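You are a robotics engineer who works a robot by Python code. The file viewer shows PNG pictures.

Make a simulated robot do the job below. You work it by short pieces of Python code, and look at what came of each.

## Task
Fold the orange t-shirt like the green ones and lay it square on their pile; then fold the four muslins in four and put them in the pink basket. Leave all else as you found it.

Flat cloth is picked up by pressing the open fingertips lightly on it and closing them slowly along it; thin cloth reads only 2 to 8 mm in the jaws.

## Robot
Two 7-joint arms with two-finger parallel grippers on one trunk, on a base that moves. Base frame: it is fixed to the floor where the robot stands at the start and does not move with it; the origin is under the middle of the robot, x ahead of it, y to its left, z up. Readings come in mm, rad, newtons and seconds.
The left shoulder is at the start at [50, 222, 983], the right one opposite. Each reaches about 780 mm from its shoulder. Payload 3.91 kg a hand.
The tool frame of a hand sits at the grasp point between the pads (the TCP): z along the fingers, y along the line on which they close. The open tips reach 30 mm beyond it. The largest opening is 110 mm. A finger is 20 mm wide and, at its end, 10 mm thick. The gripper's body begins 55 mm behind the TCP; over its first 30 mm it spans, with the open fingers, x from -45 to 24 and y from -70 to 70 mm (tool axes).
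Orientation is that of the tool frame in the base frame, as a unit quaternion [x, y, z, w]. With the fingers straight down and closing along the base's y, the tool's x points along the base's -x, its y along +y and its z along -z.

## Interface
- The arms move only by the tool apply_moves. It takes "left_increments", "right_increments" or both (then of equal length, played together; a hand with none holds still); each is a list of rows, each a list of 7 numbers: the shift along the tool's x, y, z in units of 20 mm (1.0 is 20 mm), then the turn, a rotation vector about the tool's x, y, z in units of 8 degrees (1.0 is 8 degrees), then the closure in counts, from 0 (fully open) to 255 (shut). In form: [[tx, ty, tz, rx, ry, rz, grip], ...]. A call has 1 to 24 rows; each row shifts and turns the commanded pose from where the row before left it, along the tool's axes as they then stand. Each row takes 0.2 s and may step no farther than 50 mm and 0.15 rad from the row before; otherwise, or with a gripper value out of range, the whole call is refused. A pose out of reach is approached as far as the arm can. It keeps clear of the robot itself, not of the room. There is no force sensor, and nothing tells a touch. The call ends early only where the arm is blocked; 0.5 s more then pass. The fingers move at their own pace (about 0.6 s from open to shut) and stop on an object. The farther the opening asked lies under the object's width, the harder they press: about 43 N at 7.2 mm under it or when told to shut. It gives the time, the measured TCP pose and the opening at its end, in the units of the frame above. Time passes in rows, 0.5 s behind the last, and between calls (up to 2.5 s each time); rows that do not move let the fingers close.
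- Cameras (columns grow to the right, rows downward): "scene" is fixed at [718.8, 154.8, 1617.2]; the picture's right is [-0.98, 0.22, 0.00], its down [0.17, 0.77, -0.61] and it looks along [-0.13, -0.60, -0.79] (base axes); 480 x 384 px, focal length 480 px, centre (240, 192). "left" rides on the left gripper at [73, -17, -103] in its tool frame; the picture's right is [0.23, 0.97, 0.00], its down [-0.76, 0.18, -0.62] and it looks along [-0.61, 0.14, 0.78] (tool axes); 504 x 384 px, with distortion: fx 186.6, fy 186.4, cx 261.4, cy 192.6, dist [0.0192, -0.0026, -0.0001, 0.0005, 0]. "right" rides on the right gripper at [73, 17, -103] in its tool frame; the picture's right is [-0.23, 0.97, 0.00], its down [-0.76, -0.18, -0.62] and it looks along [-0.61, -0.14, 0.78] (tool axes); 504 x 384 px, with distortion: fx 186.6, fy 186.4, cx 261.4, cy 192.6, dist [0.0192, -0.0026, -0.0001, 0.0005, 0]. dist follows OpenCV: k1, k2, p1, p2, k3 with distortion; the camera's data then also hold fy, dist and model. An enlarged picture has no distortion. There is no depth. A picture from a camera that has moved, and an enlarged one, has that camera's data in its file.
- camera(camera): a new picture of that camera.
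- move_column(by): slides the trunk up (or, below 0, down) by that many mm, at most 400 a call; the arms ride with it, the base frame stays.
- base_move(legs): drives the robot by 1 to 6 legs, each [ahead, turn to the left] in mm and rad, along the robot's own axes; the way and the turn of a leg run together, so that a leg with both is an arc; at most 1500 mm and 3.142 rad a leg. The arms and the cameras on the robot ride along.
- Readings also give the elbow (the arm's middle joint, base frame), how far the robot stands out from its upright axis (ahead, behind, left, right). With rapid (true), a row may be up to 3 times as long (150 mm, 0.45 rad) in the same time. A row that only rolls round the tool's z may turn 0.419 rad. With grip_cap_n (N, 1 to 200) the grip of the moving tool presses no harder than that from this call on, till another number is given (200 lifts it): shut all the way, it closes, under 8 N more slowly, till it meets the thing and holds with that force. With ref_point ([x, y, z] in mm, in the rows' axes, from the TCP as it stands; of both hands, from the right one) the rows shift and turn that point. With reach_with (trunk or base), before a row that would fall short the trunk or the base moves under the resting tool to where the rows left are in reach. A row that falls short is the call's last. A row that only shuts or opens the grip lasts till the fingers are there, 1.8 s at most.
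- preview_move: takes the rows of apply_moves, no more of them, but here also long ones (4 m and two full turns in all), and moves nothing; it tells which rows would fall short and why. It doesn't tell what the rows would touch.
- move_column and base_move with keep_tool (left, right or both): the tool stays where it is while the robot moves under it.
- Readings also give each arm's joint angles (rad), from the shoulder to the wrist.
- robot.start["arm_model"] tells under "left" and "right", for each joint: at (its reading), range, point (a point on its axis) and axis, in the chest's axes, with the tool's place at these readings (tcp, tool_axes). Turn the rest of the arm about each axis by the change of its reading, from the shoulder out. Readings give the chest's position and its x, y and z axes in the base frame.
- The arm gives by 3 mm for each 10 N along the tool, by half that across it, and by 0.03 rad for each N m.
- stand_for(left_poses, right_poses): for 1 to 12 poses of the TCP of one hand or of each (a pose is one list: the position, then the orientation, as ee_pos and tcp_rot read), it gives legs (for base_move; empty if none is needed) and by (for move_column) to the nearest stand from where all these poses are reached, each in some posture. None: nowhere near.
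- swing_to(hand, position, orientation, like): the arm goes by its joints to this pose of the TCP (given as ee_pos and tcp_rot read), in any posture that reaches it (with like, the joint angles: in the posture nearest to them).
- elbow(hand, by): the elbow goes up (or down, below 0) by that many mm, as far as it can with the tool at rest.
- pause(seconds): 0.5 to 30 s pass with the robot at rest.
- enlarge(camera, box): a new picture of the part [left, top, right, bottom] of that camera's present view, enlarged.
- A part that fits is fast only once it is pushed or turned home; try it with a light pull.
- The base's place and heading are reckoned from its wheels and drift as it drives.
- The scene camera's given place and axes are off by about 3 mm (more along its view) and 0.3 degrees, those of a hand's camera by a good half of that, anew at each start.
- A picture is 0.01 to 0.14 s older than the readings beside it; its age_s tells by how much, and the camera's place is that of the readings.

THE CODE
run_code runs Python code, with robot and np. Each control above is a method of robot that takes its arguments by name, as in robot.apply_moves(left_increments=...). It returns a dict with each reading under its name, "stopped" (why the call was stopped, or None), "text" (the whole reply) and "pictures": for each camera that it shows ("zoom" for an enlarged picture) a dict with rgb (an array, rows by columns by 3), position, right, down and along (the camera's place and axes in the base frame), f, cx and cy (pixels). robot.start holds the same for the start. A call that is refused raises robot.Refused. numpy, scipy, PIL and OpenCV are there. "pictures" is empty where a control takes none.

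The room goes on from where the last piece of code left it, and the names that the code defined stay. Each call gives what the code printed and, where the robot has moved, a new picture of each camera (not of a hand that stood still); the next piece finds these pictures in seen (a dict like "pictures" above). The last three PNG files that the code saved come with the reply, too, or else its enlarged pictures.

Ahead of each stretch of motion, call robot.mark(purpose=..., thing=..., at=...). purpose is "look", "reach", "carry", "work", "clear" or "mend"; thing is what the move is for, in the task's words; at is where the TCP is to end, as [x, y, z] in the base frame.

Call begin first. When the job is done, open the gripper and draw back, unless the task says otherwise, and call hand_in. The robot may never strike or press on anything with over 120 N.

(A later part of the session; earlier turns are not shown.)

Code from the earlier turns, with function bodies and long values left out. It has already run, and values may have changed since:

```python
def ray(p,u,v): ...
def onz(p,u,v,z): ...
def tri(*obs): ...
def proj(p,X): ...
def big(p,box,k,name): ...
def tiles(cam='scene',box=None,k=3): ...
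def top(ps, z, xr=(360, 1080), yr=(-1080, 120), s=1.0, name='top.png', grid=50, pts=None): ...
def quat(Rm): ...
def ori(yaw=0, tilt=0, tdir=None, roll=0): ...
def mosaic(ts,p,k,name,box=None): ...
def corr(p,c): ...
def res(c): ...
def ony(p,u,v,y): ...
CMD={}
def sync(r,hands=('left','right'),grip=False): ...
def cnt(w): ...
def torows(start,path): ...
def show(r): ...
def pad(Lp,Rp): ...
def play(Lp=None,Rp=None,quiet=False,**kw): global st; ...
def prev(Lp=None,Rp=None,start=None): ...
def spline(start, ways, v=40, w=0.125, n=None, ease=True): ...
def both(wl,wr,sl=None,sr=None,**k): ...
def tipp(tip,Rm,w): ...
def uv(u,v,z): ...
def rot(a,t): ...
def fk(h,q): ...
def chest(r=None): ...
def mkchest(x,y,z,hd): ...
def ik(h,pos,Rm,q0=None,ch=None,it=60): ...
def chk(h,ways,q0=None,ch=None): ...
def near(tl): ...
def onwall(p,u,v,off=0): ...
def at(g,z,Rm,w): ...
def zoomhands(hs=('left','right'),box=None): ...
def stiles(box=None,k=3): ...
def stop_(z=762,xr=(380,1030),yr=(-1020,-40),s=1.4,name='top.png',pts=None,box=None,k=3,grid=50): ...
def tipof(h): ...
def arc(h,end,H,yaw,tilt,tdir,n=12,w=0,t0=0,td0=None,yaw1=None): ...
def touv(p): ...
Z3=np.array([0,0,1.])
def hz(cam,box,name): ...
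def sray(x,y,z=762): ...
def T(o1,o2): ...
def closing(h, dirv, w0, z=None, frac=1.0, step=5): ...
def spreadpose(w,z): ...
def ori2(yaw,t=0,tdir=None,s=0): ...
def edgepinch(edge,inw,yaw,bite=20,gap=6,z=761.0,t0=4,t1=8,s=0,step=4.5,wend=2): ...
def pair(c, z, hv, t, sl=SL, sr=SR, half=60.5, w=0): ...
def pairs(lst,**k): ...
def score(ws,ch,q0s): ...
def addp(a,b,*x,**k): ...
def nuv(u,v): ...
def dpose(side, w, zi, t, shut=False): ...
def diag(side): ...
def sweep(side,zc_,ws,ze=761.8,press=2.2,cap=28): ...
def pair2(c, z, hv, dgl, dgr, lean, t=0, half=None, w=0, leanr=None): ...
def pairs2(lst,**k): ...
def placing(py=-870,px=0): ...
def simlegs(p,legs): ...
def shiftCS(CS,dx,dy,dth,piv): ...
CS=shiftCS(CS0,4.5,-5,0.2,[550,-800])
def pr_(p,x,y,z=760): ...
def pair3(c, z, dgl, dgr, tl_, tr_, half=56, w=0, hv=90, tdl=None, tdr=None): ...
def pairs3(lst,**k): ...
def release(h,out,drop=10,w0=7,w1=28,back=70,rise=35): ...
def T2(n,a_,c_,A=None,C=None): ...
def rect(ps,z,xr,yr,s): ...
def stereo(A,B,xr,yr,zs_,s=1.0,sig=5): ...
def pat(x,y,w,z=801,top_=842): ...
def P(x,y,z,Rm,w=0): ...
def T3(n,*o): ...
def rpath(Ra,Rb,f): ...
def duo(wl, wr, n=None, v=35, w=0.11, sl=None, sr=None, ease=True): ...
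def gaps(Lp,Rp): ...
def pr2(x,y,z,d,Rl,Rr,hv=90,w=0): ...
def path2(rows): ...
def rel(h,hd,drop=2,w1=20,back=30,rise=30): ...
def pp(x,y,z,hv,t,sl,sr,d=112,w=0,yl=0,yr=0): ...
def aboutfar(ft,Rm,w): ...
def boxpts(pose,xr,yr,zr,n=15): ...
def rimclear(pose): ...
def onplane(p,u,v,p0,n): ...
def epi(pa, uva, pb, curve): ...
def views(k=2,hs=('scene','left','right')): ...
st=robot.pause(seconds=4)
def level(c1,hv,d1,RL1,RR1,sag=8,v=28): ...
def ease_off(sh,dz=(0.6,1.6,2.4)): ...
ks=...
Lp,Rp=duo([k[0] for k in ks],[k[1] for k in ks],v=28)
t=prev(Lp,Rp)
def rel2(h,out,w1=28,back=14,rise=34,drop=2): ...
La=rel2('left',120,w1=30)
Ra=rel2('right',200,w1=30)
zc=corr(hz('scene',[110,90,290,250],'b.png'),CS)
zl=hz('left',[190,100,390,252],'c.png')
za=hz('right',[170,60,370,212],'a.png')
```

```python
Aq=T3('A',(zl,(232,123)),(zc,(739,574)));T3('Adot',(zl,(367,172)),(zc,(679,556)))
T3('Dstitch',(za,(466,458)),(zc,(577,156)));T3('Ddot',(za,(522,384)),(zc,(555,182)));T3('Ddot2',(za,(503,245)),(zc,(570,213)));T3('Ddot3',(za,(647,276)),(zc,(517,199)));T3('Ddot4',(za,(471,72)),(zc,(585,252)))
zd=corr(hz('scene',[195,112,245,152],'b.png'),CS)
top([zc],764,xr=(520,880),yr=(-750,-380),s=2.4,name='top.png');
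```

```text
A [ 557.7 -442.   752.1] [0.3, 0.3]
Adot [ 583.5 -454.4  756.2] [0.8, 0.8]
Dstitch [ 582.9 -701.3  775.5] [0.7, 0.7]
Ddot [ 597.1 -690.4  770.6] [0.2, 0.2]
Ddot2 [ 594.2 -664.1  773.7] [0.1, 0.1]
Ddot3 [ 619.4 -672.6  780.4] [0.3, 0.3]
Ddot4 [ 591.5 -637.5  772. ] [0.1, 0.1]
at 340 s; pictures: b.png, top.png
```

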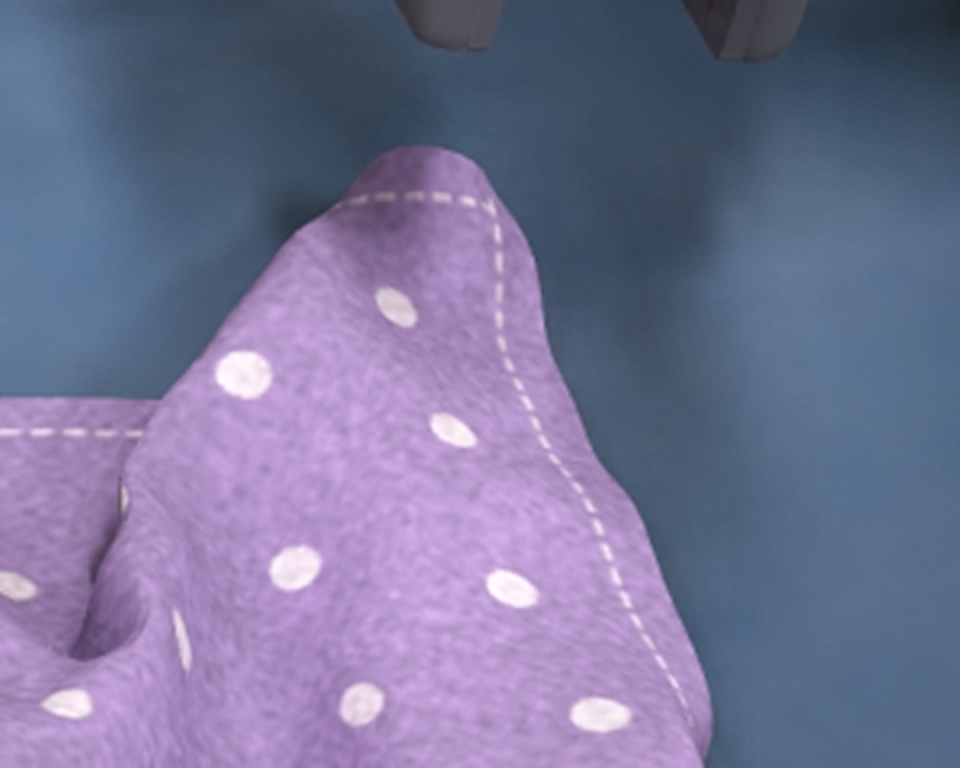

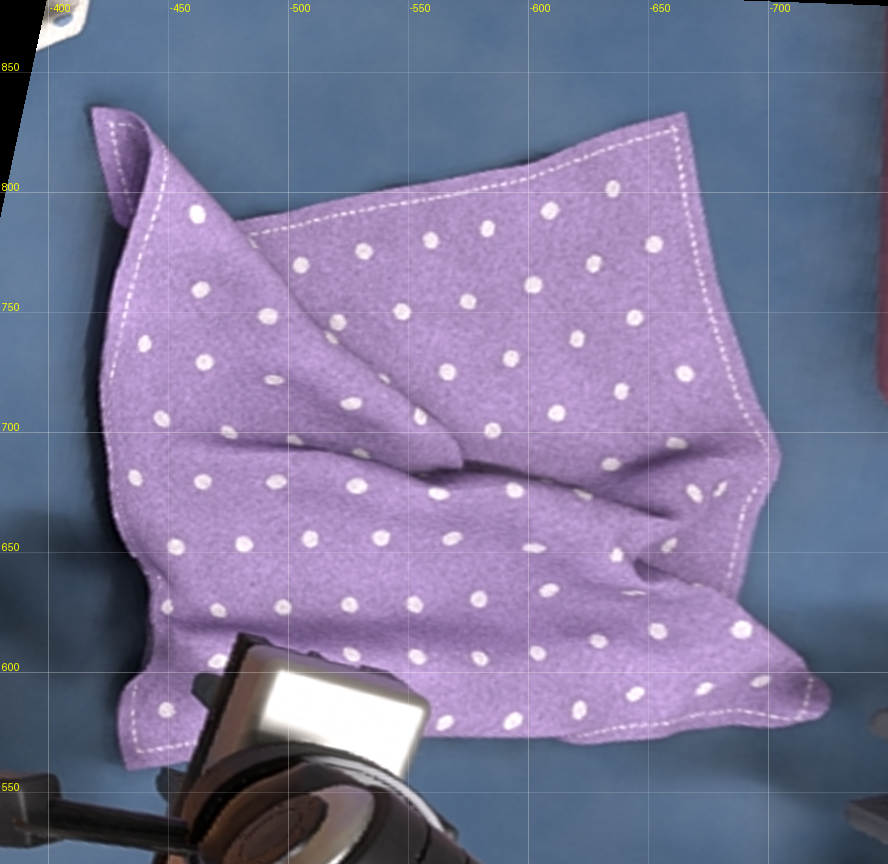

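```python
print(onz(zl,232/2,123/2,762),onz(zl,262/2,200/2,762))
dl,sl_=edgepinch([561.5,-447],-12,258,bite=21,gap=7,z=759.8,t0=4,t1=7,s=0);sl_=ease_off(sl_,(0,0.6,1.2))
dr,sr_=edgepinch([577,-692],6,-84,bite=20,gap=8,z=759.6,t0=4,t1=7,s=0);sr_=ease_off(sr_,(0,0.6,1.2))
Lb,Rb=duo([dl[0]],[dr[0]],v=20,w=0.13,ease=False)
Lp,Rp=Lb+dl[1:]+sl_,Rb+dr[1:]+sr_
t=prev(Lp,Rp);print(len(Lp),len(Rp),t)
if 'short' not in t:
    robot.mark(purpose='mend',thing='purple muslin',at=[float(v) for v in Rp[-1][0]])
    play(Lp,Rp)
    zl=hz('left',[205,105,325,196],'c.png'); za=hz('right',[200,100,320,191],'a.png')
```

```text
[ 558.7 -432.4  762. ] [ 562.3 -453.   762. ]
15 15 every row is in reach
left [ 575.7 -452.   791.2] err [-1.8 -1.6  0.4] ang 0.4 w 1.8 q [1.88, 1.43, -1.92, 2.41, -1.66, 1.44, 2.56] elb [429.0, -187.0, 996.0]
right [ 591.  -689.8  791.2] err [-1.3  0.6  0.6] ang 0.4 w 2.6 q [1.76, 0.09, -1.78, 1.73, -1.52, 1.33, -0.27] elb [497.0, -965.0, 1037.0]
t 342.9 chest [210.2, -666.1, 984.4] stopped None
at 343 s; pictures: scene, right, left, c.png, a.png
```

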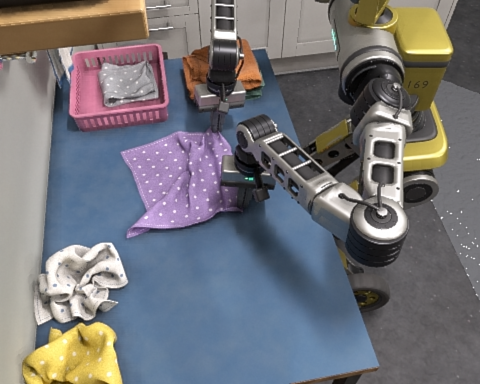

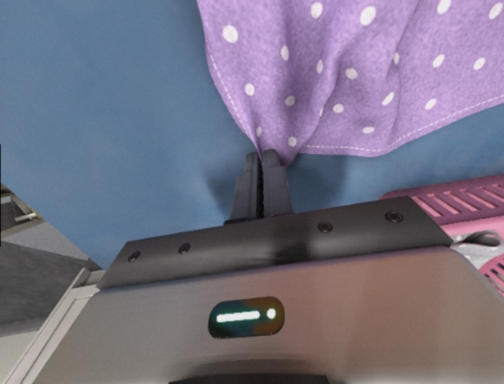

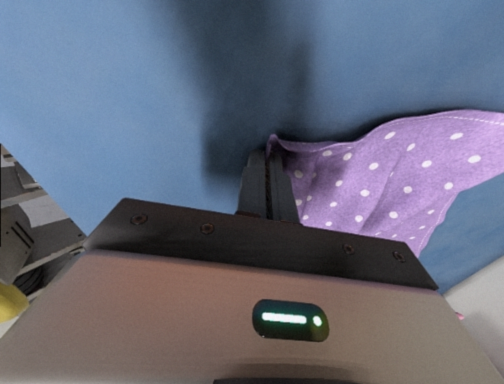

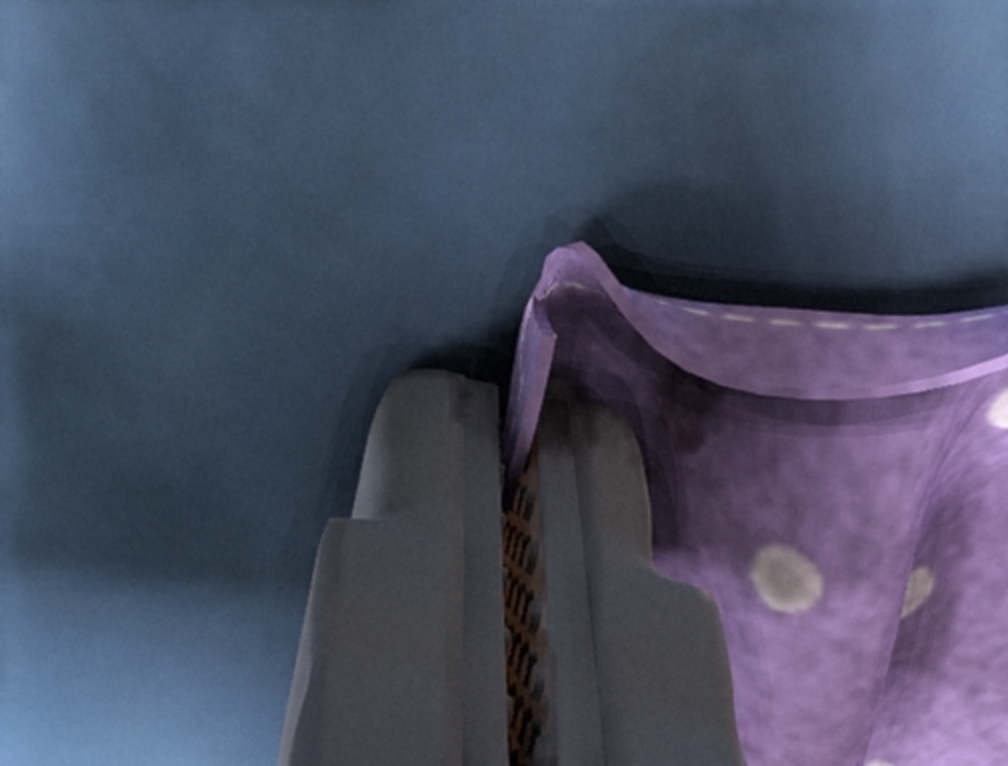

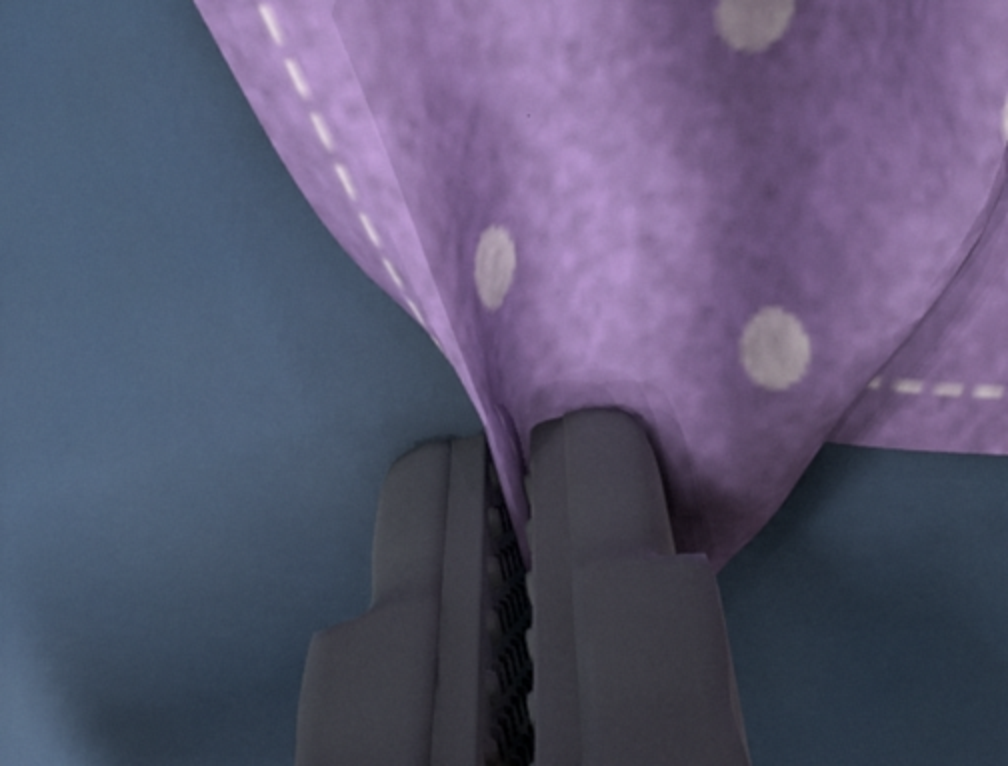

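```python
print(tipof('left'),tipof('right'))
ks=[pr2(605,-566,840,243,ori(258,12,-25),ori(-84,12,6)),pr2(640,-558,950,247,ori(258,22,-25),ori(-86,22,6)),pr2(655,-552,1068,249,ori(258,30,-22),ori(-87,30,6))]
print(score(ks,chest(),[st['left_joint angles'],st['right_joint angles']]))
Lp,Rp=duo([k[0] for k in ks],[k[1] for k in ks],v=30)
t=prev(Lp,Rp);print(len(Rp),t)
if 'short' not in t:
    robot.mark(purpose='work',thing='purple muslin',at=[float(v) for v in Rp[-1][0]])
    play(Lp,Rp)
```

```text
[ 581.1 -451.2  761. ] [ 595.9 -690.   760.8]
l 0/q4:0.18 0/q6:0.31 0/q6:0.17 | r 0/q2:0.52 0/q2:0.51 0/q2:0.46
12 every row is in reach
left [ 641.3 -421.7 1092.1] err [ 0.2  0.2 -1.9] ang 0.6 w 1.8 q [2.42, 1.27, -1.53, 1.9, -1.28, 1.82, 2.28] elb [436.0, -203.0, 1065.0]
right [ 639.8 -676.9 1093.7] err [-0.3  1.2 -0.3] ang 0.3 w 2.6 q [2.25, 0.05, -1.44, 1.36, -1.39, 1.59, -0.46] elb [438.0, -940.0, 1173.0]
t 345.8 chest [210.9, -665.8, 984.0] stopped None
at 346 s; pictures: scene, right, left
```

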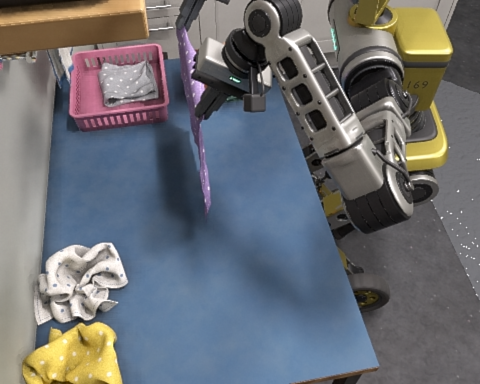

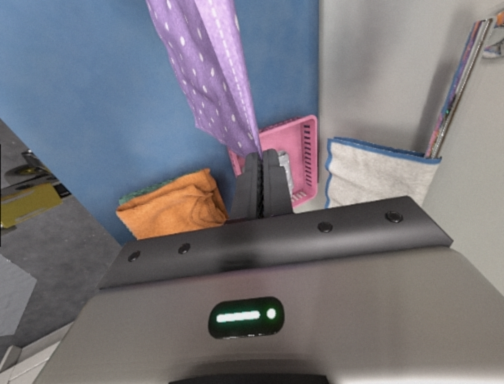

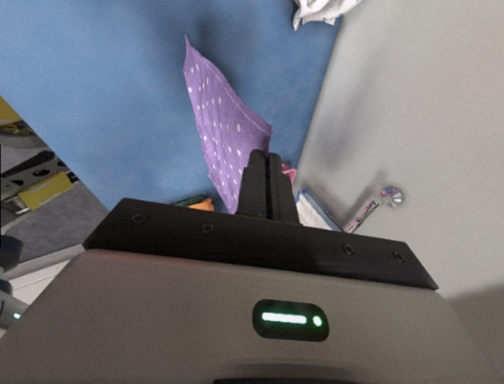

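```python
zc=corr(hz('scene',[100,10,300,230],'b.png'),CS); V=views(hs=('left','right'))
```

```text
at 348 s; pictures: b.png, left.png, right.png
```

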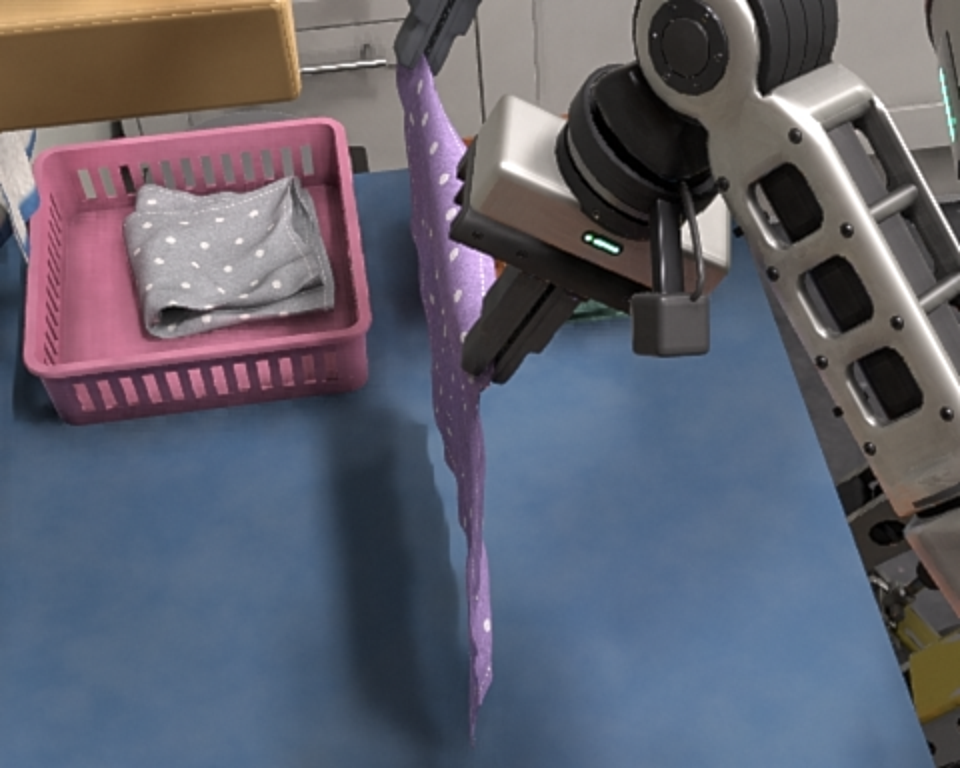

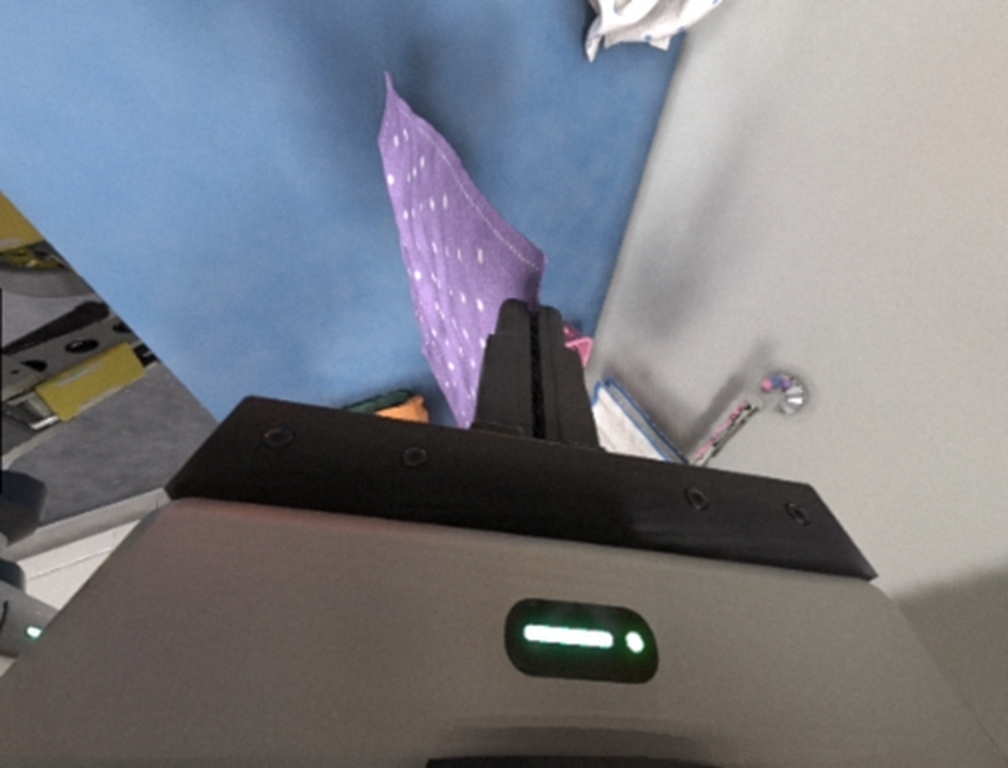

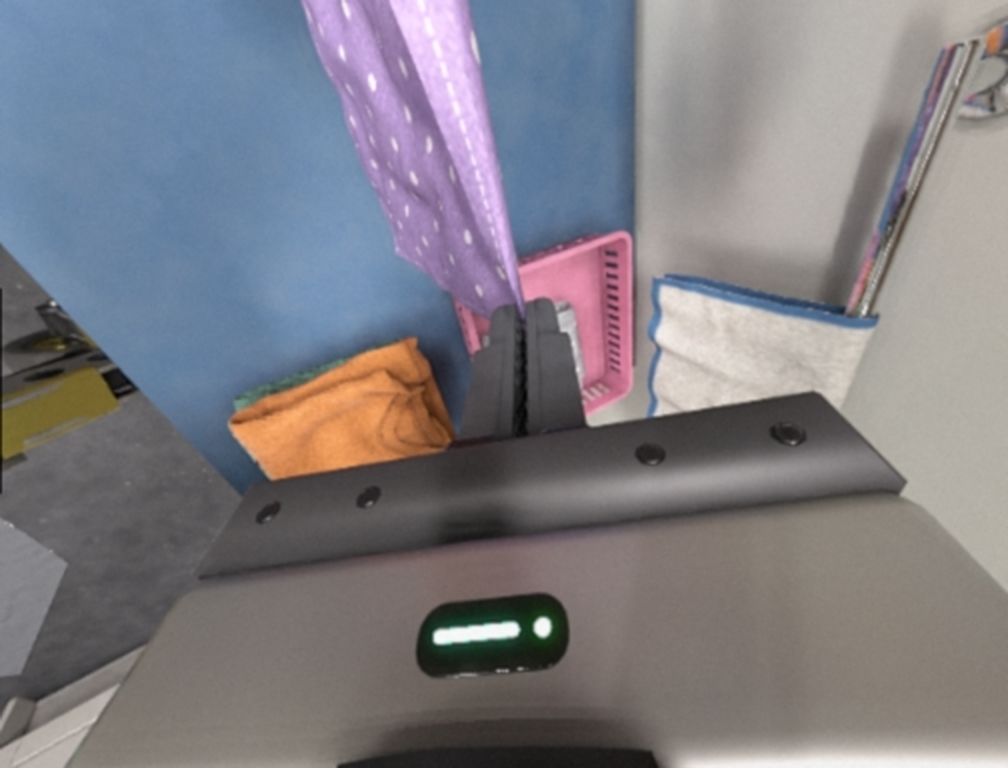

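```python
def drape1(y,d,dz,Rl,Rr,x0=595):
    ks=[pr2(x0,y,1052+dz,d,Rl(35),Rr(33)),pr2(x0+55,y,1018+dz,d,Rl(32),Rr(31)),pr2(x0+123,y,960+dz,d,Rl(28),Rr(30)),pr2(x0+187,y,905+dz/2,d,Rl(25),Rr(30))]
    return duo([k[0] for k in ks],[k[1] for k in ks],v=24)
Lp,Rp=drape1(-550,251,-10,lambda t:ori(256,t,-28),lambda t:ori(-88,t,4))
t=prev(Lp,Rp);print(len(Rp),t)
if 'short' not in t:
    robot.mark(purpose='work',thing='purple muslin',at=[float(v) for v in Rp[-1][0]])
    play(Lp,Rp)
    zc=corr(hz('scene',[100,70,300,270],'b.png'),CS); za=hz('right',[0,60,280,273],'a.png'); zl=hz('left',[40,30,300,228],'c.png')
```

```text
14 every row is in reach
left [ 771.7 -420.2  924.7] err [ 0.9 -1.7 -2.5] ang 0.6 w 1.8 q [2.05, 1.22, -1.8, 1.7, -1.46, 1.34, 2.02] elb [472.0, -216.1, 1035.0]
right [ 766.7 -675.6  925.6] err [-0.3  0.9 -0.4] ang 0.2 w 2.6 q [1.91, -0.09, -1.69, 1.12, -1.62, 1.27, -0.58] elb [494.0, -909.0, 1079.0]
t 351.0 chest [210.8, -665.9, 983.9] stopped None
at 351 s; pictures: scene, right, left, b.png, a.png, c.png
```

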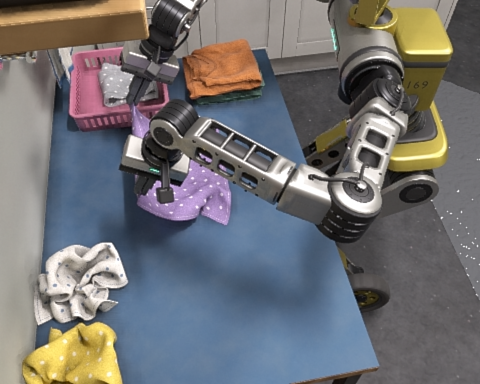

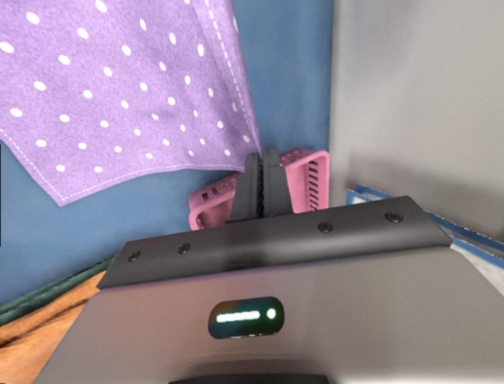

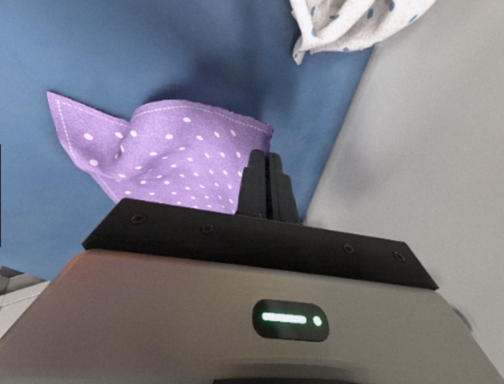

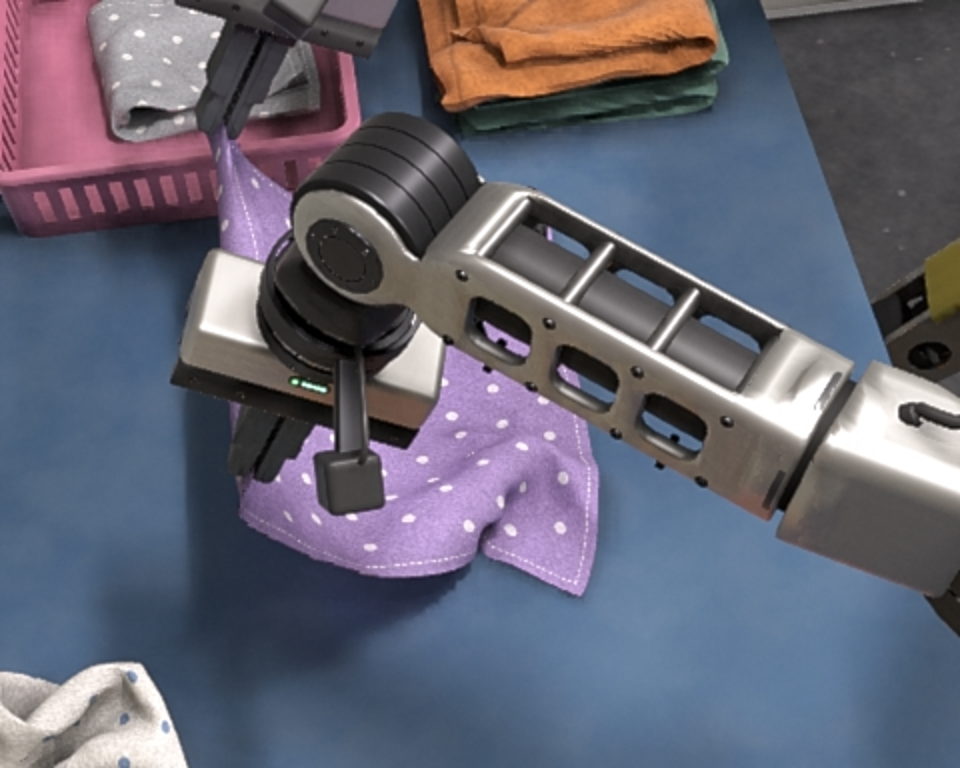

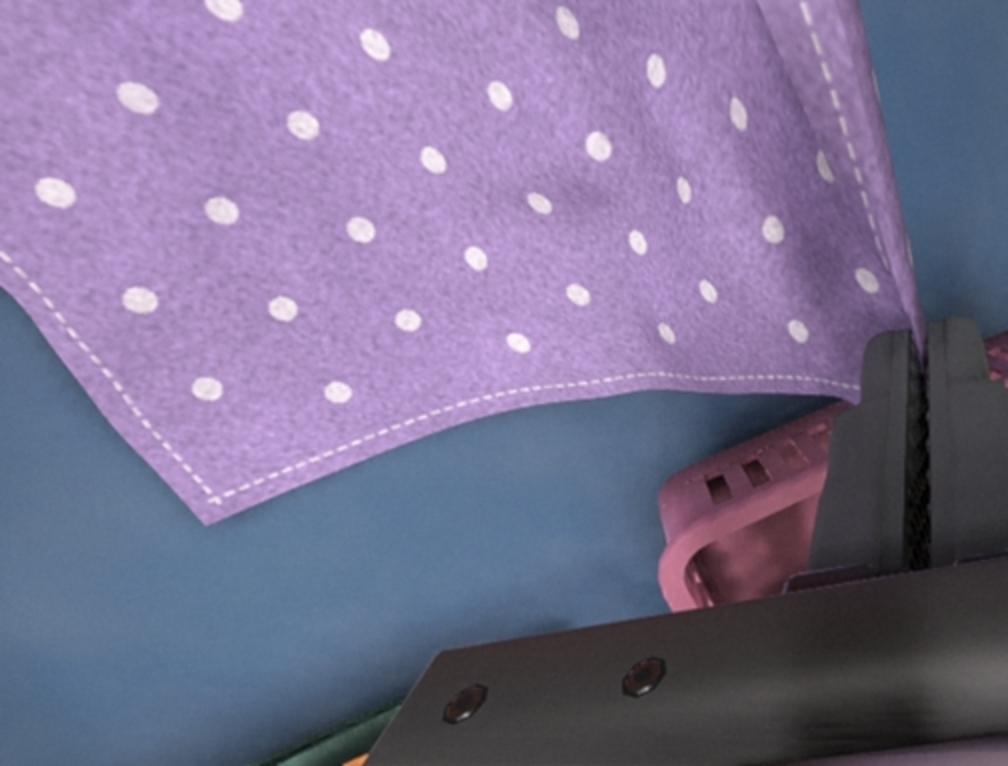

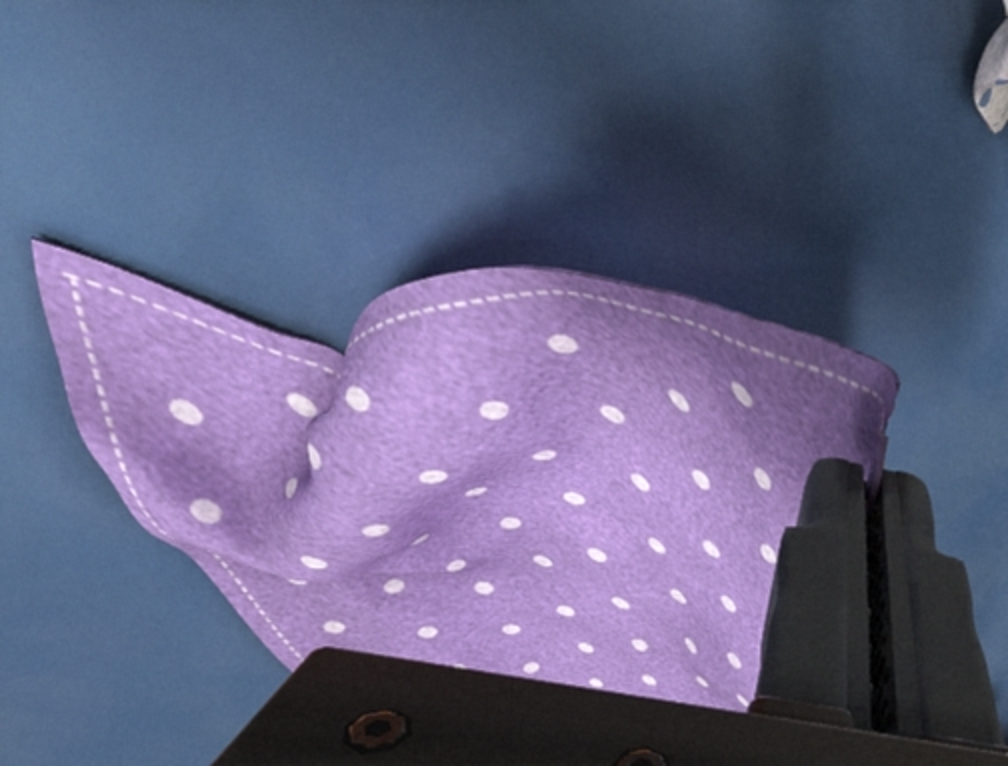

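```python
Bc=onz(zc,583/2,597/2,763);print(Bc,onz(zl,32/2,238/2,763));Cc=onz(za,207/2,526/2,762);print(Cc,np.linalg.norm(Bc-Cc))
def fold1(TL,TR,Rl,Rr,fr=(0.28,0.6,0.84,1.0),zs=(0.87,0.56,0.24,0.0),v=22):
    a,b=tipof('left'),tipof('right');TL,TR=np.array(TL,float),np.array(TR,float);wl=[];wr=[]
    for f,g in zip(fr,zs):
        p=a+(TL-a)*f;p[2]=TL[2]+(a[2]-TL[2])*g;q=b+(TR-b)*f;q[2]=TR[2]+(b[2]-TR[2])*g
        wl.append(tipp(p,rpath(CMD['left'][1],Rl,f),0));wr.append(tipp(q,rpath(CMD['right'][1],Rr,f),0))
    return duo(wl,wr,v=v)
Lp,Rp=fold1([634,-430,773],[617,-680,771],ori(252,30,-30),ori(-94,31,-4));print(gaps(Lp,Rp))
t=prev(Lp,Rp);print(len(Rp),t)
if 'short' not in t:
    robot.mark(purpose='work',thing='purple muslin',at=[float(v) for v in Rp[-1][0]])
    play(Lp,Rp)
    zc=corr(hz('scene',[110,90,290,250],'b.png'),CS);za=hz('right',[130,30,370,213],'a.png'); zl=hz('left',[160,30,400,213],'c.png')
```

```text
[ 625.4 -406.4  763. ] [ 625.5 -405.2  763. ]
[ 590.  -698.1  762. ] 293.8185390929709
[251, 251, 251, 251, 251, 251, 251, 251, 251, 251, 251]
11 every row is in reach
left [ 620.8 -424.2  797.3] err [-0.2 -1.7 -1.7] ang 0.4 w 1.8 q [1.92, 1.75, -1.98, 2.41, -1.86, 1.08, 2.2] elb [343.0, -164.0, 965.0]
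right [ 602.1 -678.   796.9] err [0.5 0.9 0.2] ang 0.3 w 2.6 q [1.87, 0.01, -1.89, 1.92, -1.94, 1.29, 0.29] elb [495.0, -939.0, 1066.0]
t 354.0 chest [210.9, -665.9, 983.9] stopped None
at 354 s; pictures: scene, right, left, b.png, a.png, c.png
```

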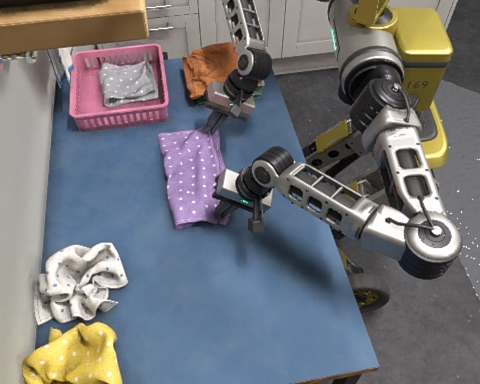

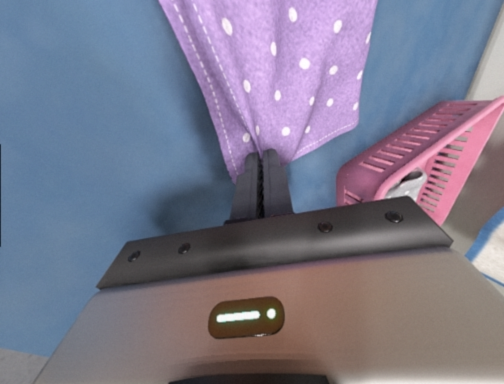

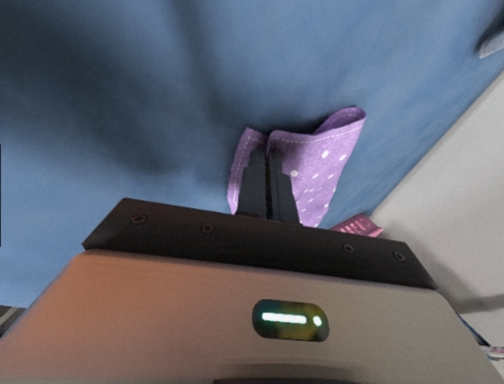

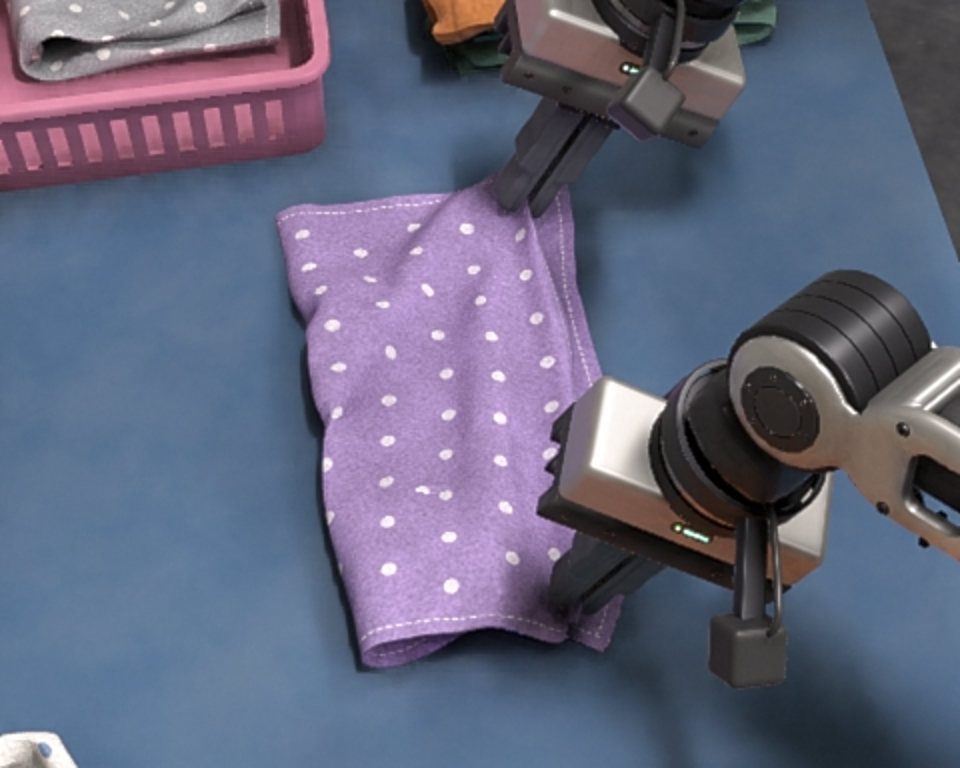

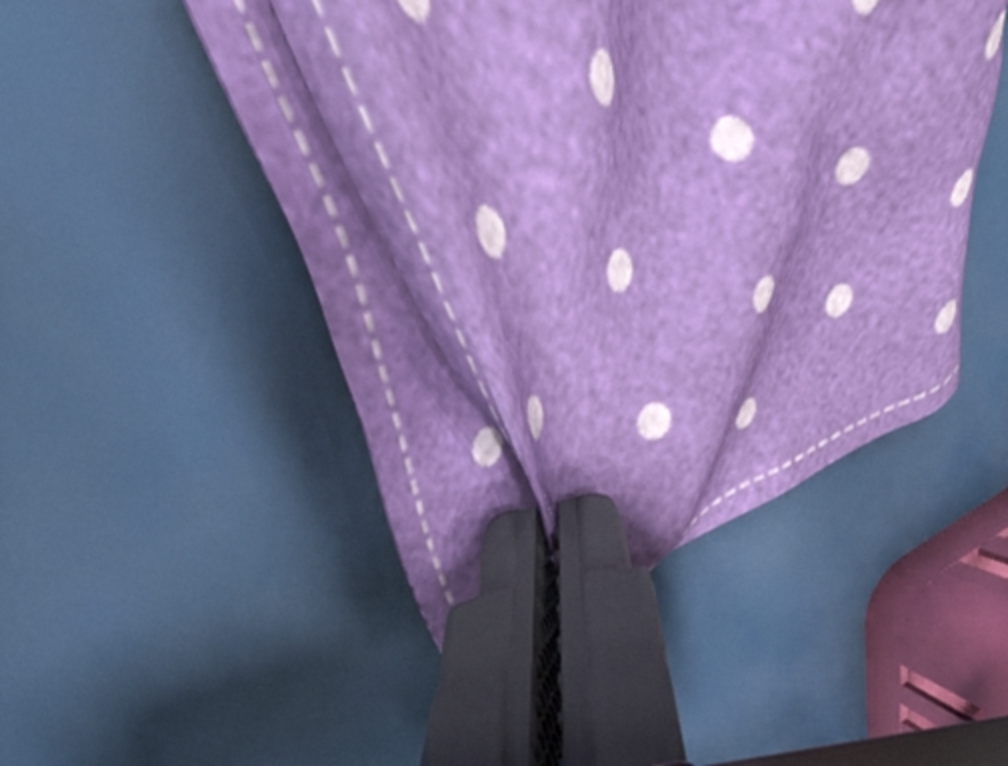

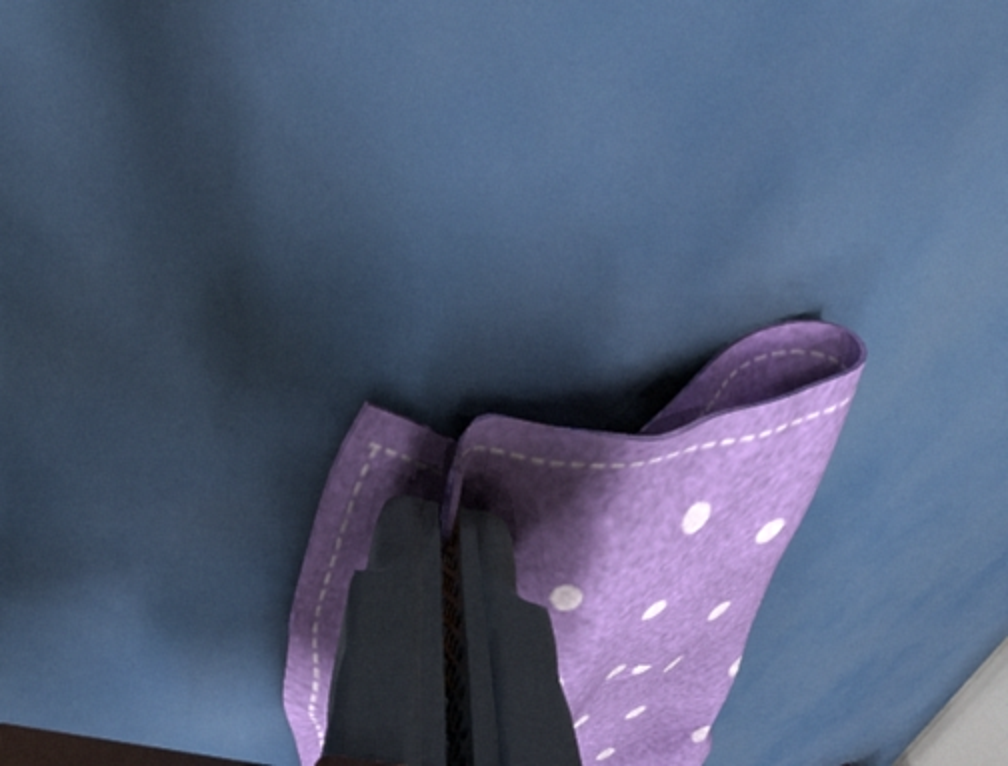

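```python
La=rel2('left',160,w1=28,back=22,rise=32,drop=1);Ra=rel2('right',178,w1=28,back=22,rise=32,drop=2)
Ra=[(p_[0]+[-3,0,0],p_[1],p_[2]) for p_ in Ra]
robot.mark(purpose='clear',thing='purple muslin',at=[float(v) for v in Ra[-1][0]])
play(La,Ra)
zc=corr(hz('scene',[110,90,290,250],'b.png'),CS);za=hz('right',[130,30,370,213],'a.png')
top([zc],765,xr=(560,790),yr=(-740,-380),s=3,name='top.png');
```

```text
left [ 596.  -414.5  834.7] err [ 0.4 -1.2 -1.6] ang 0.5 w 28.5 q [1.97, 1.86, -1.84, 2.48, -1.72, 1.23, 2.14] elb [314.0, -163.0, 954.0]
right [ 572.4 -677.6  833.6] err [0.8 0.4 0.2] ang 0.1 w 28.3 q [1.95, 0.03, -1.8, 2.02, -1.85, 1.37, 0.33] elb [486.0, -944.0, 1089.0]
t 355.5 chest [211.1, -665.9, 983.9] stopped None
at 355 s; pictures: scene, right, left, b.png, a.png, top.png
```

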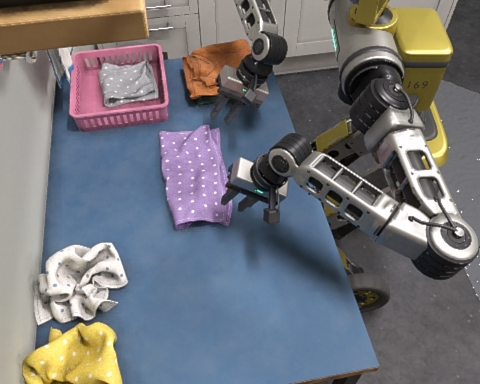

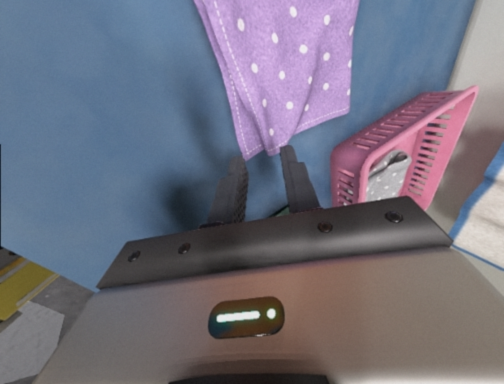

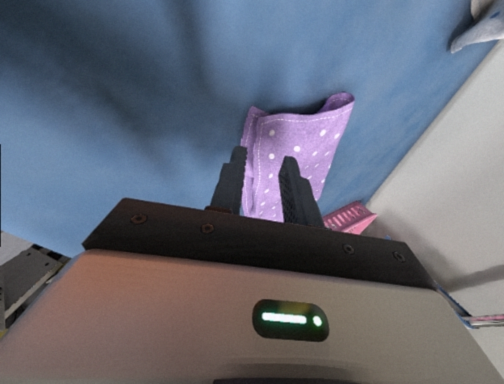

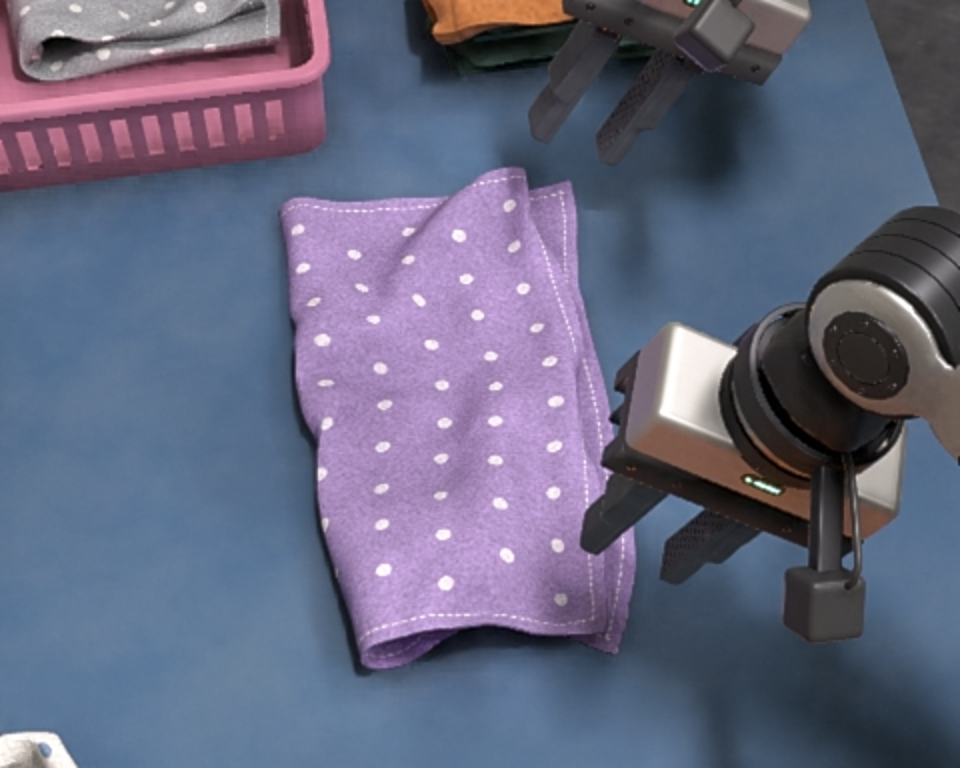

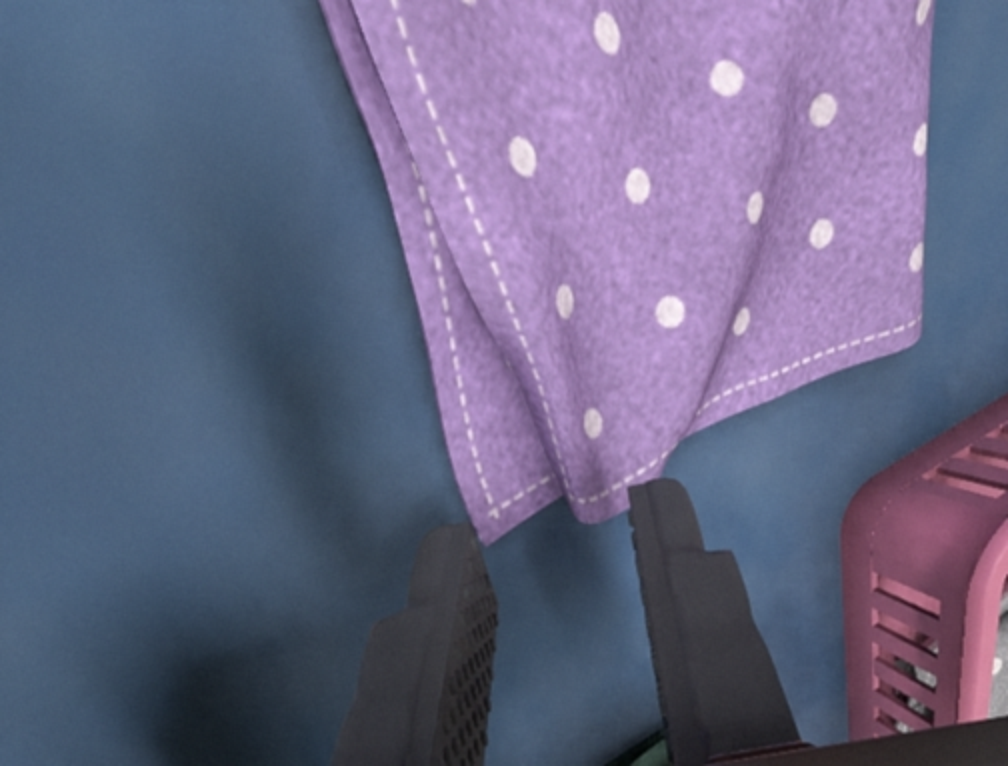

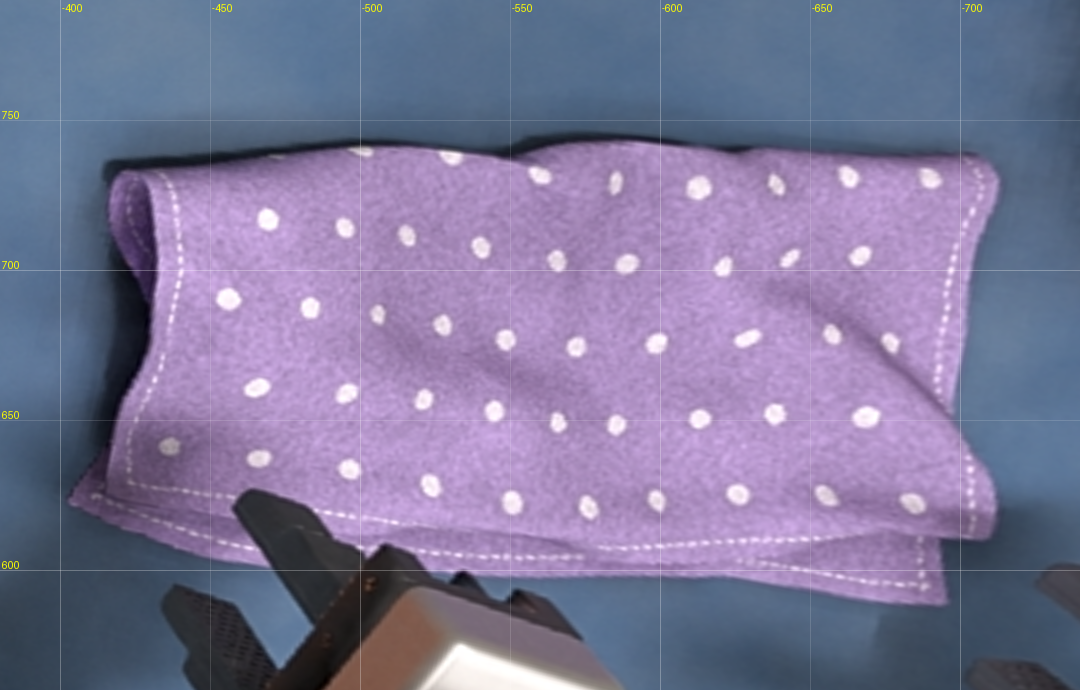

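```python
V=views()
```

```text
at 355 s; pictures: scene.png, left.png, right.png
```

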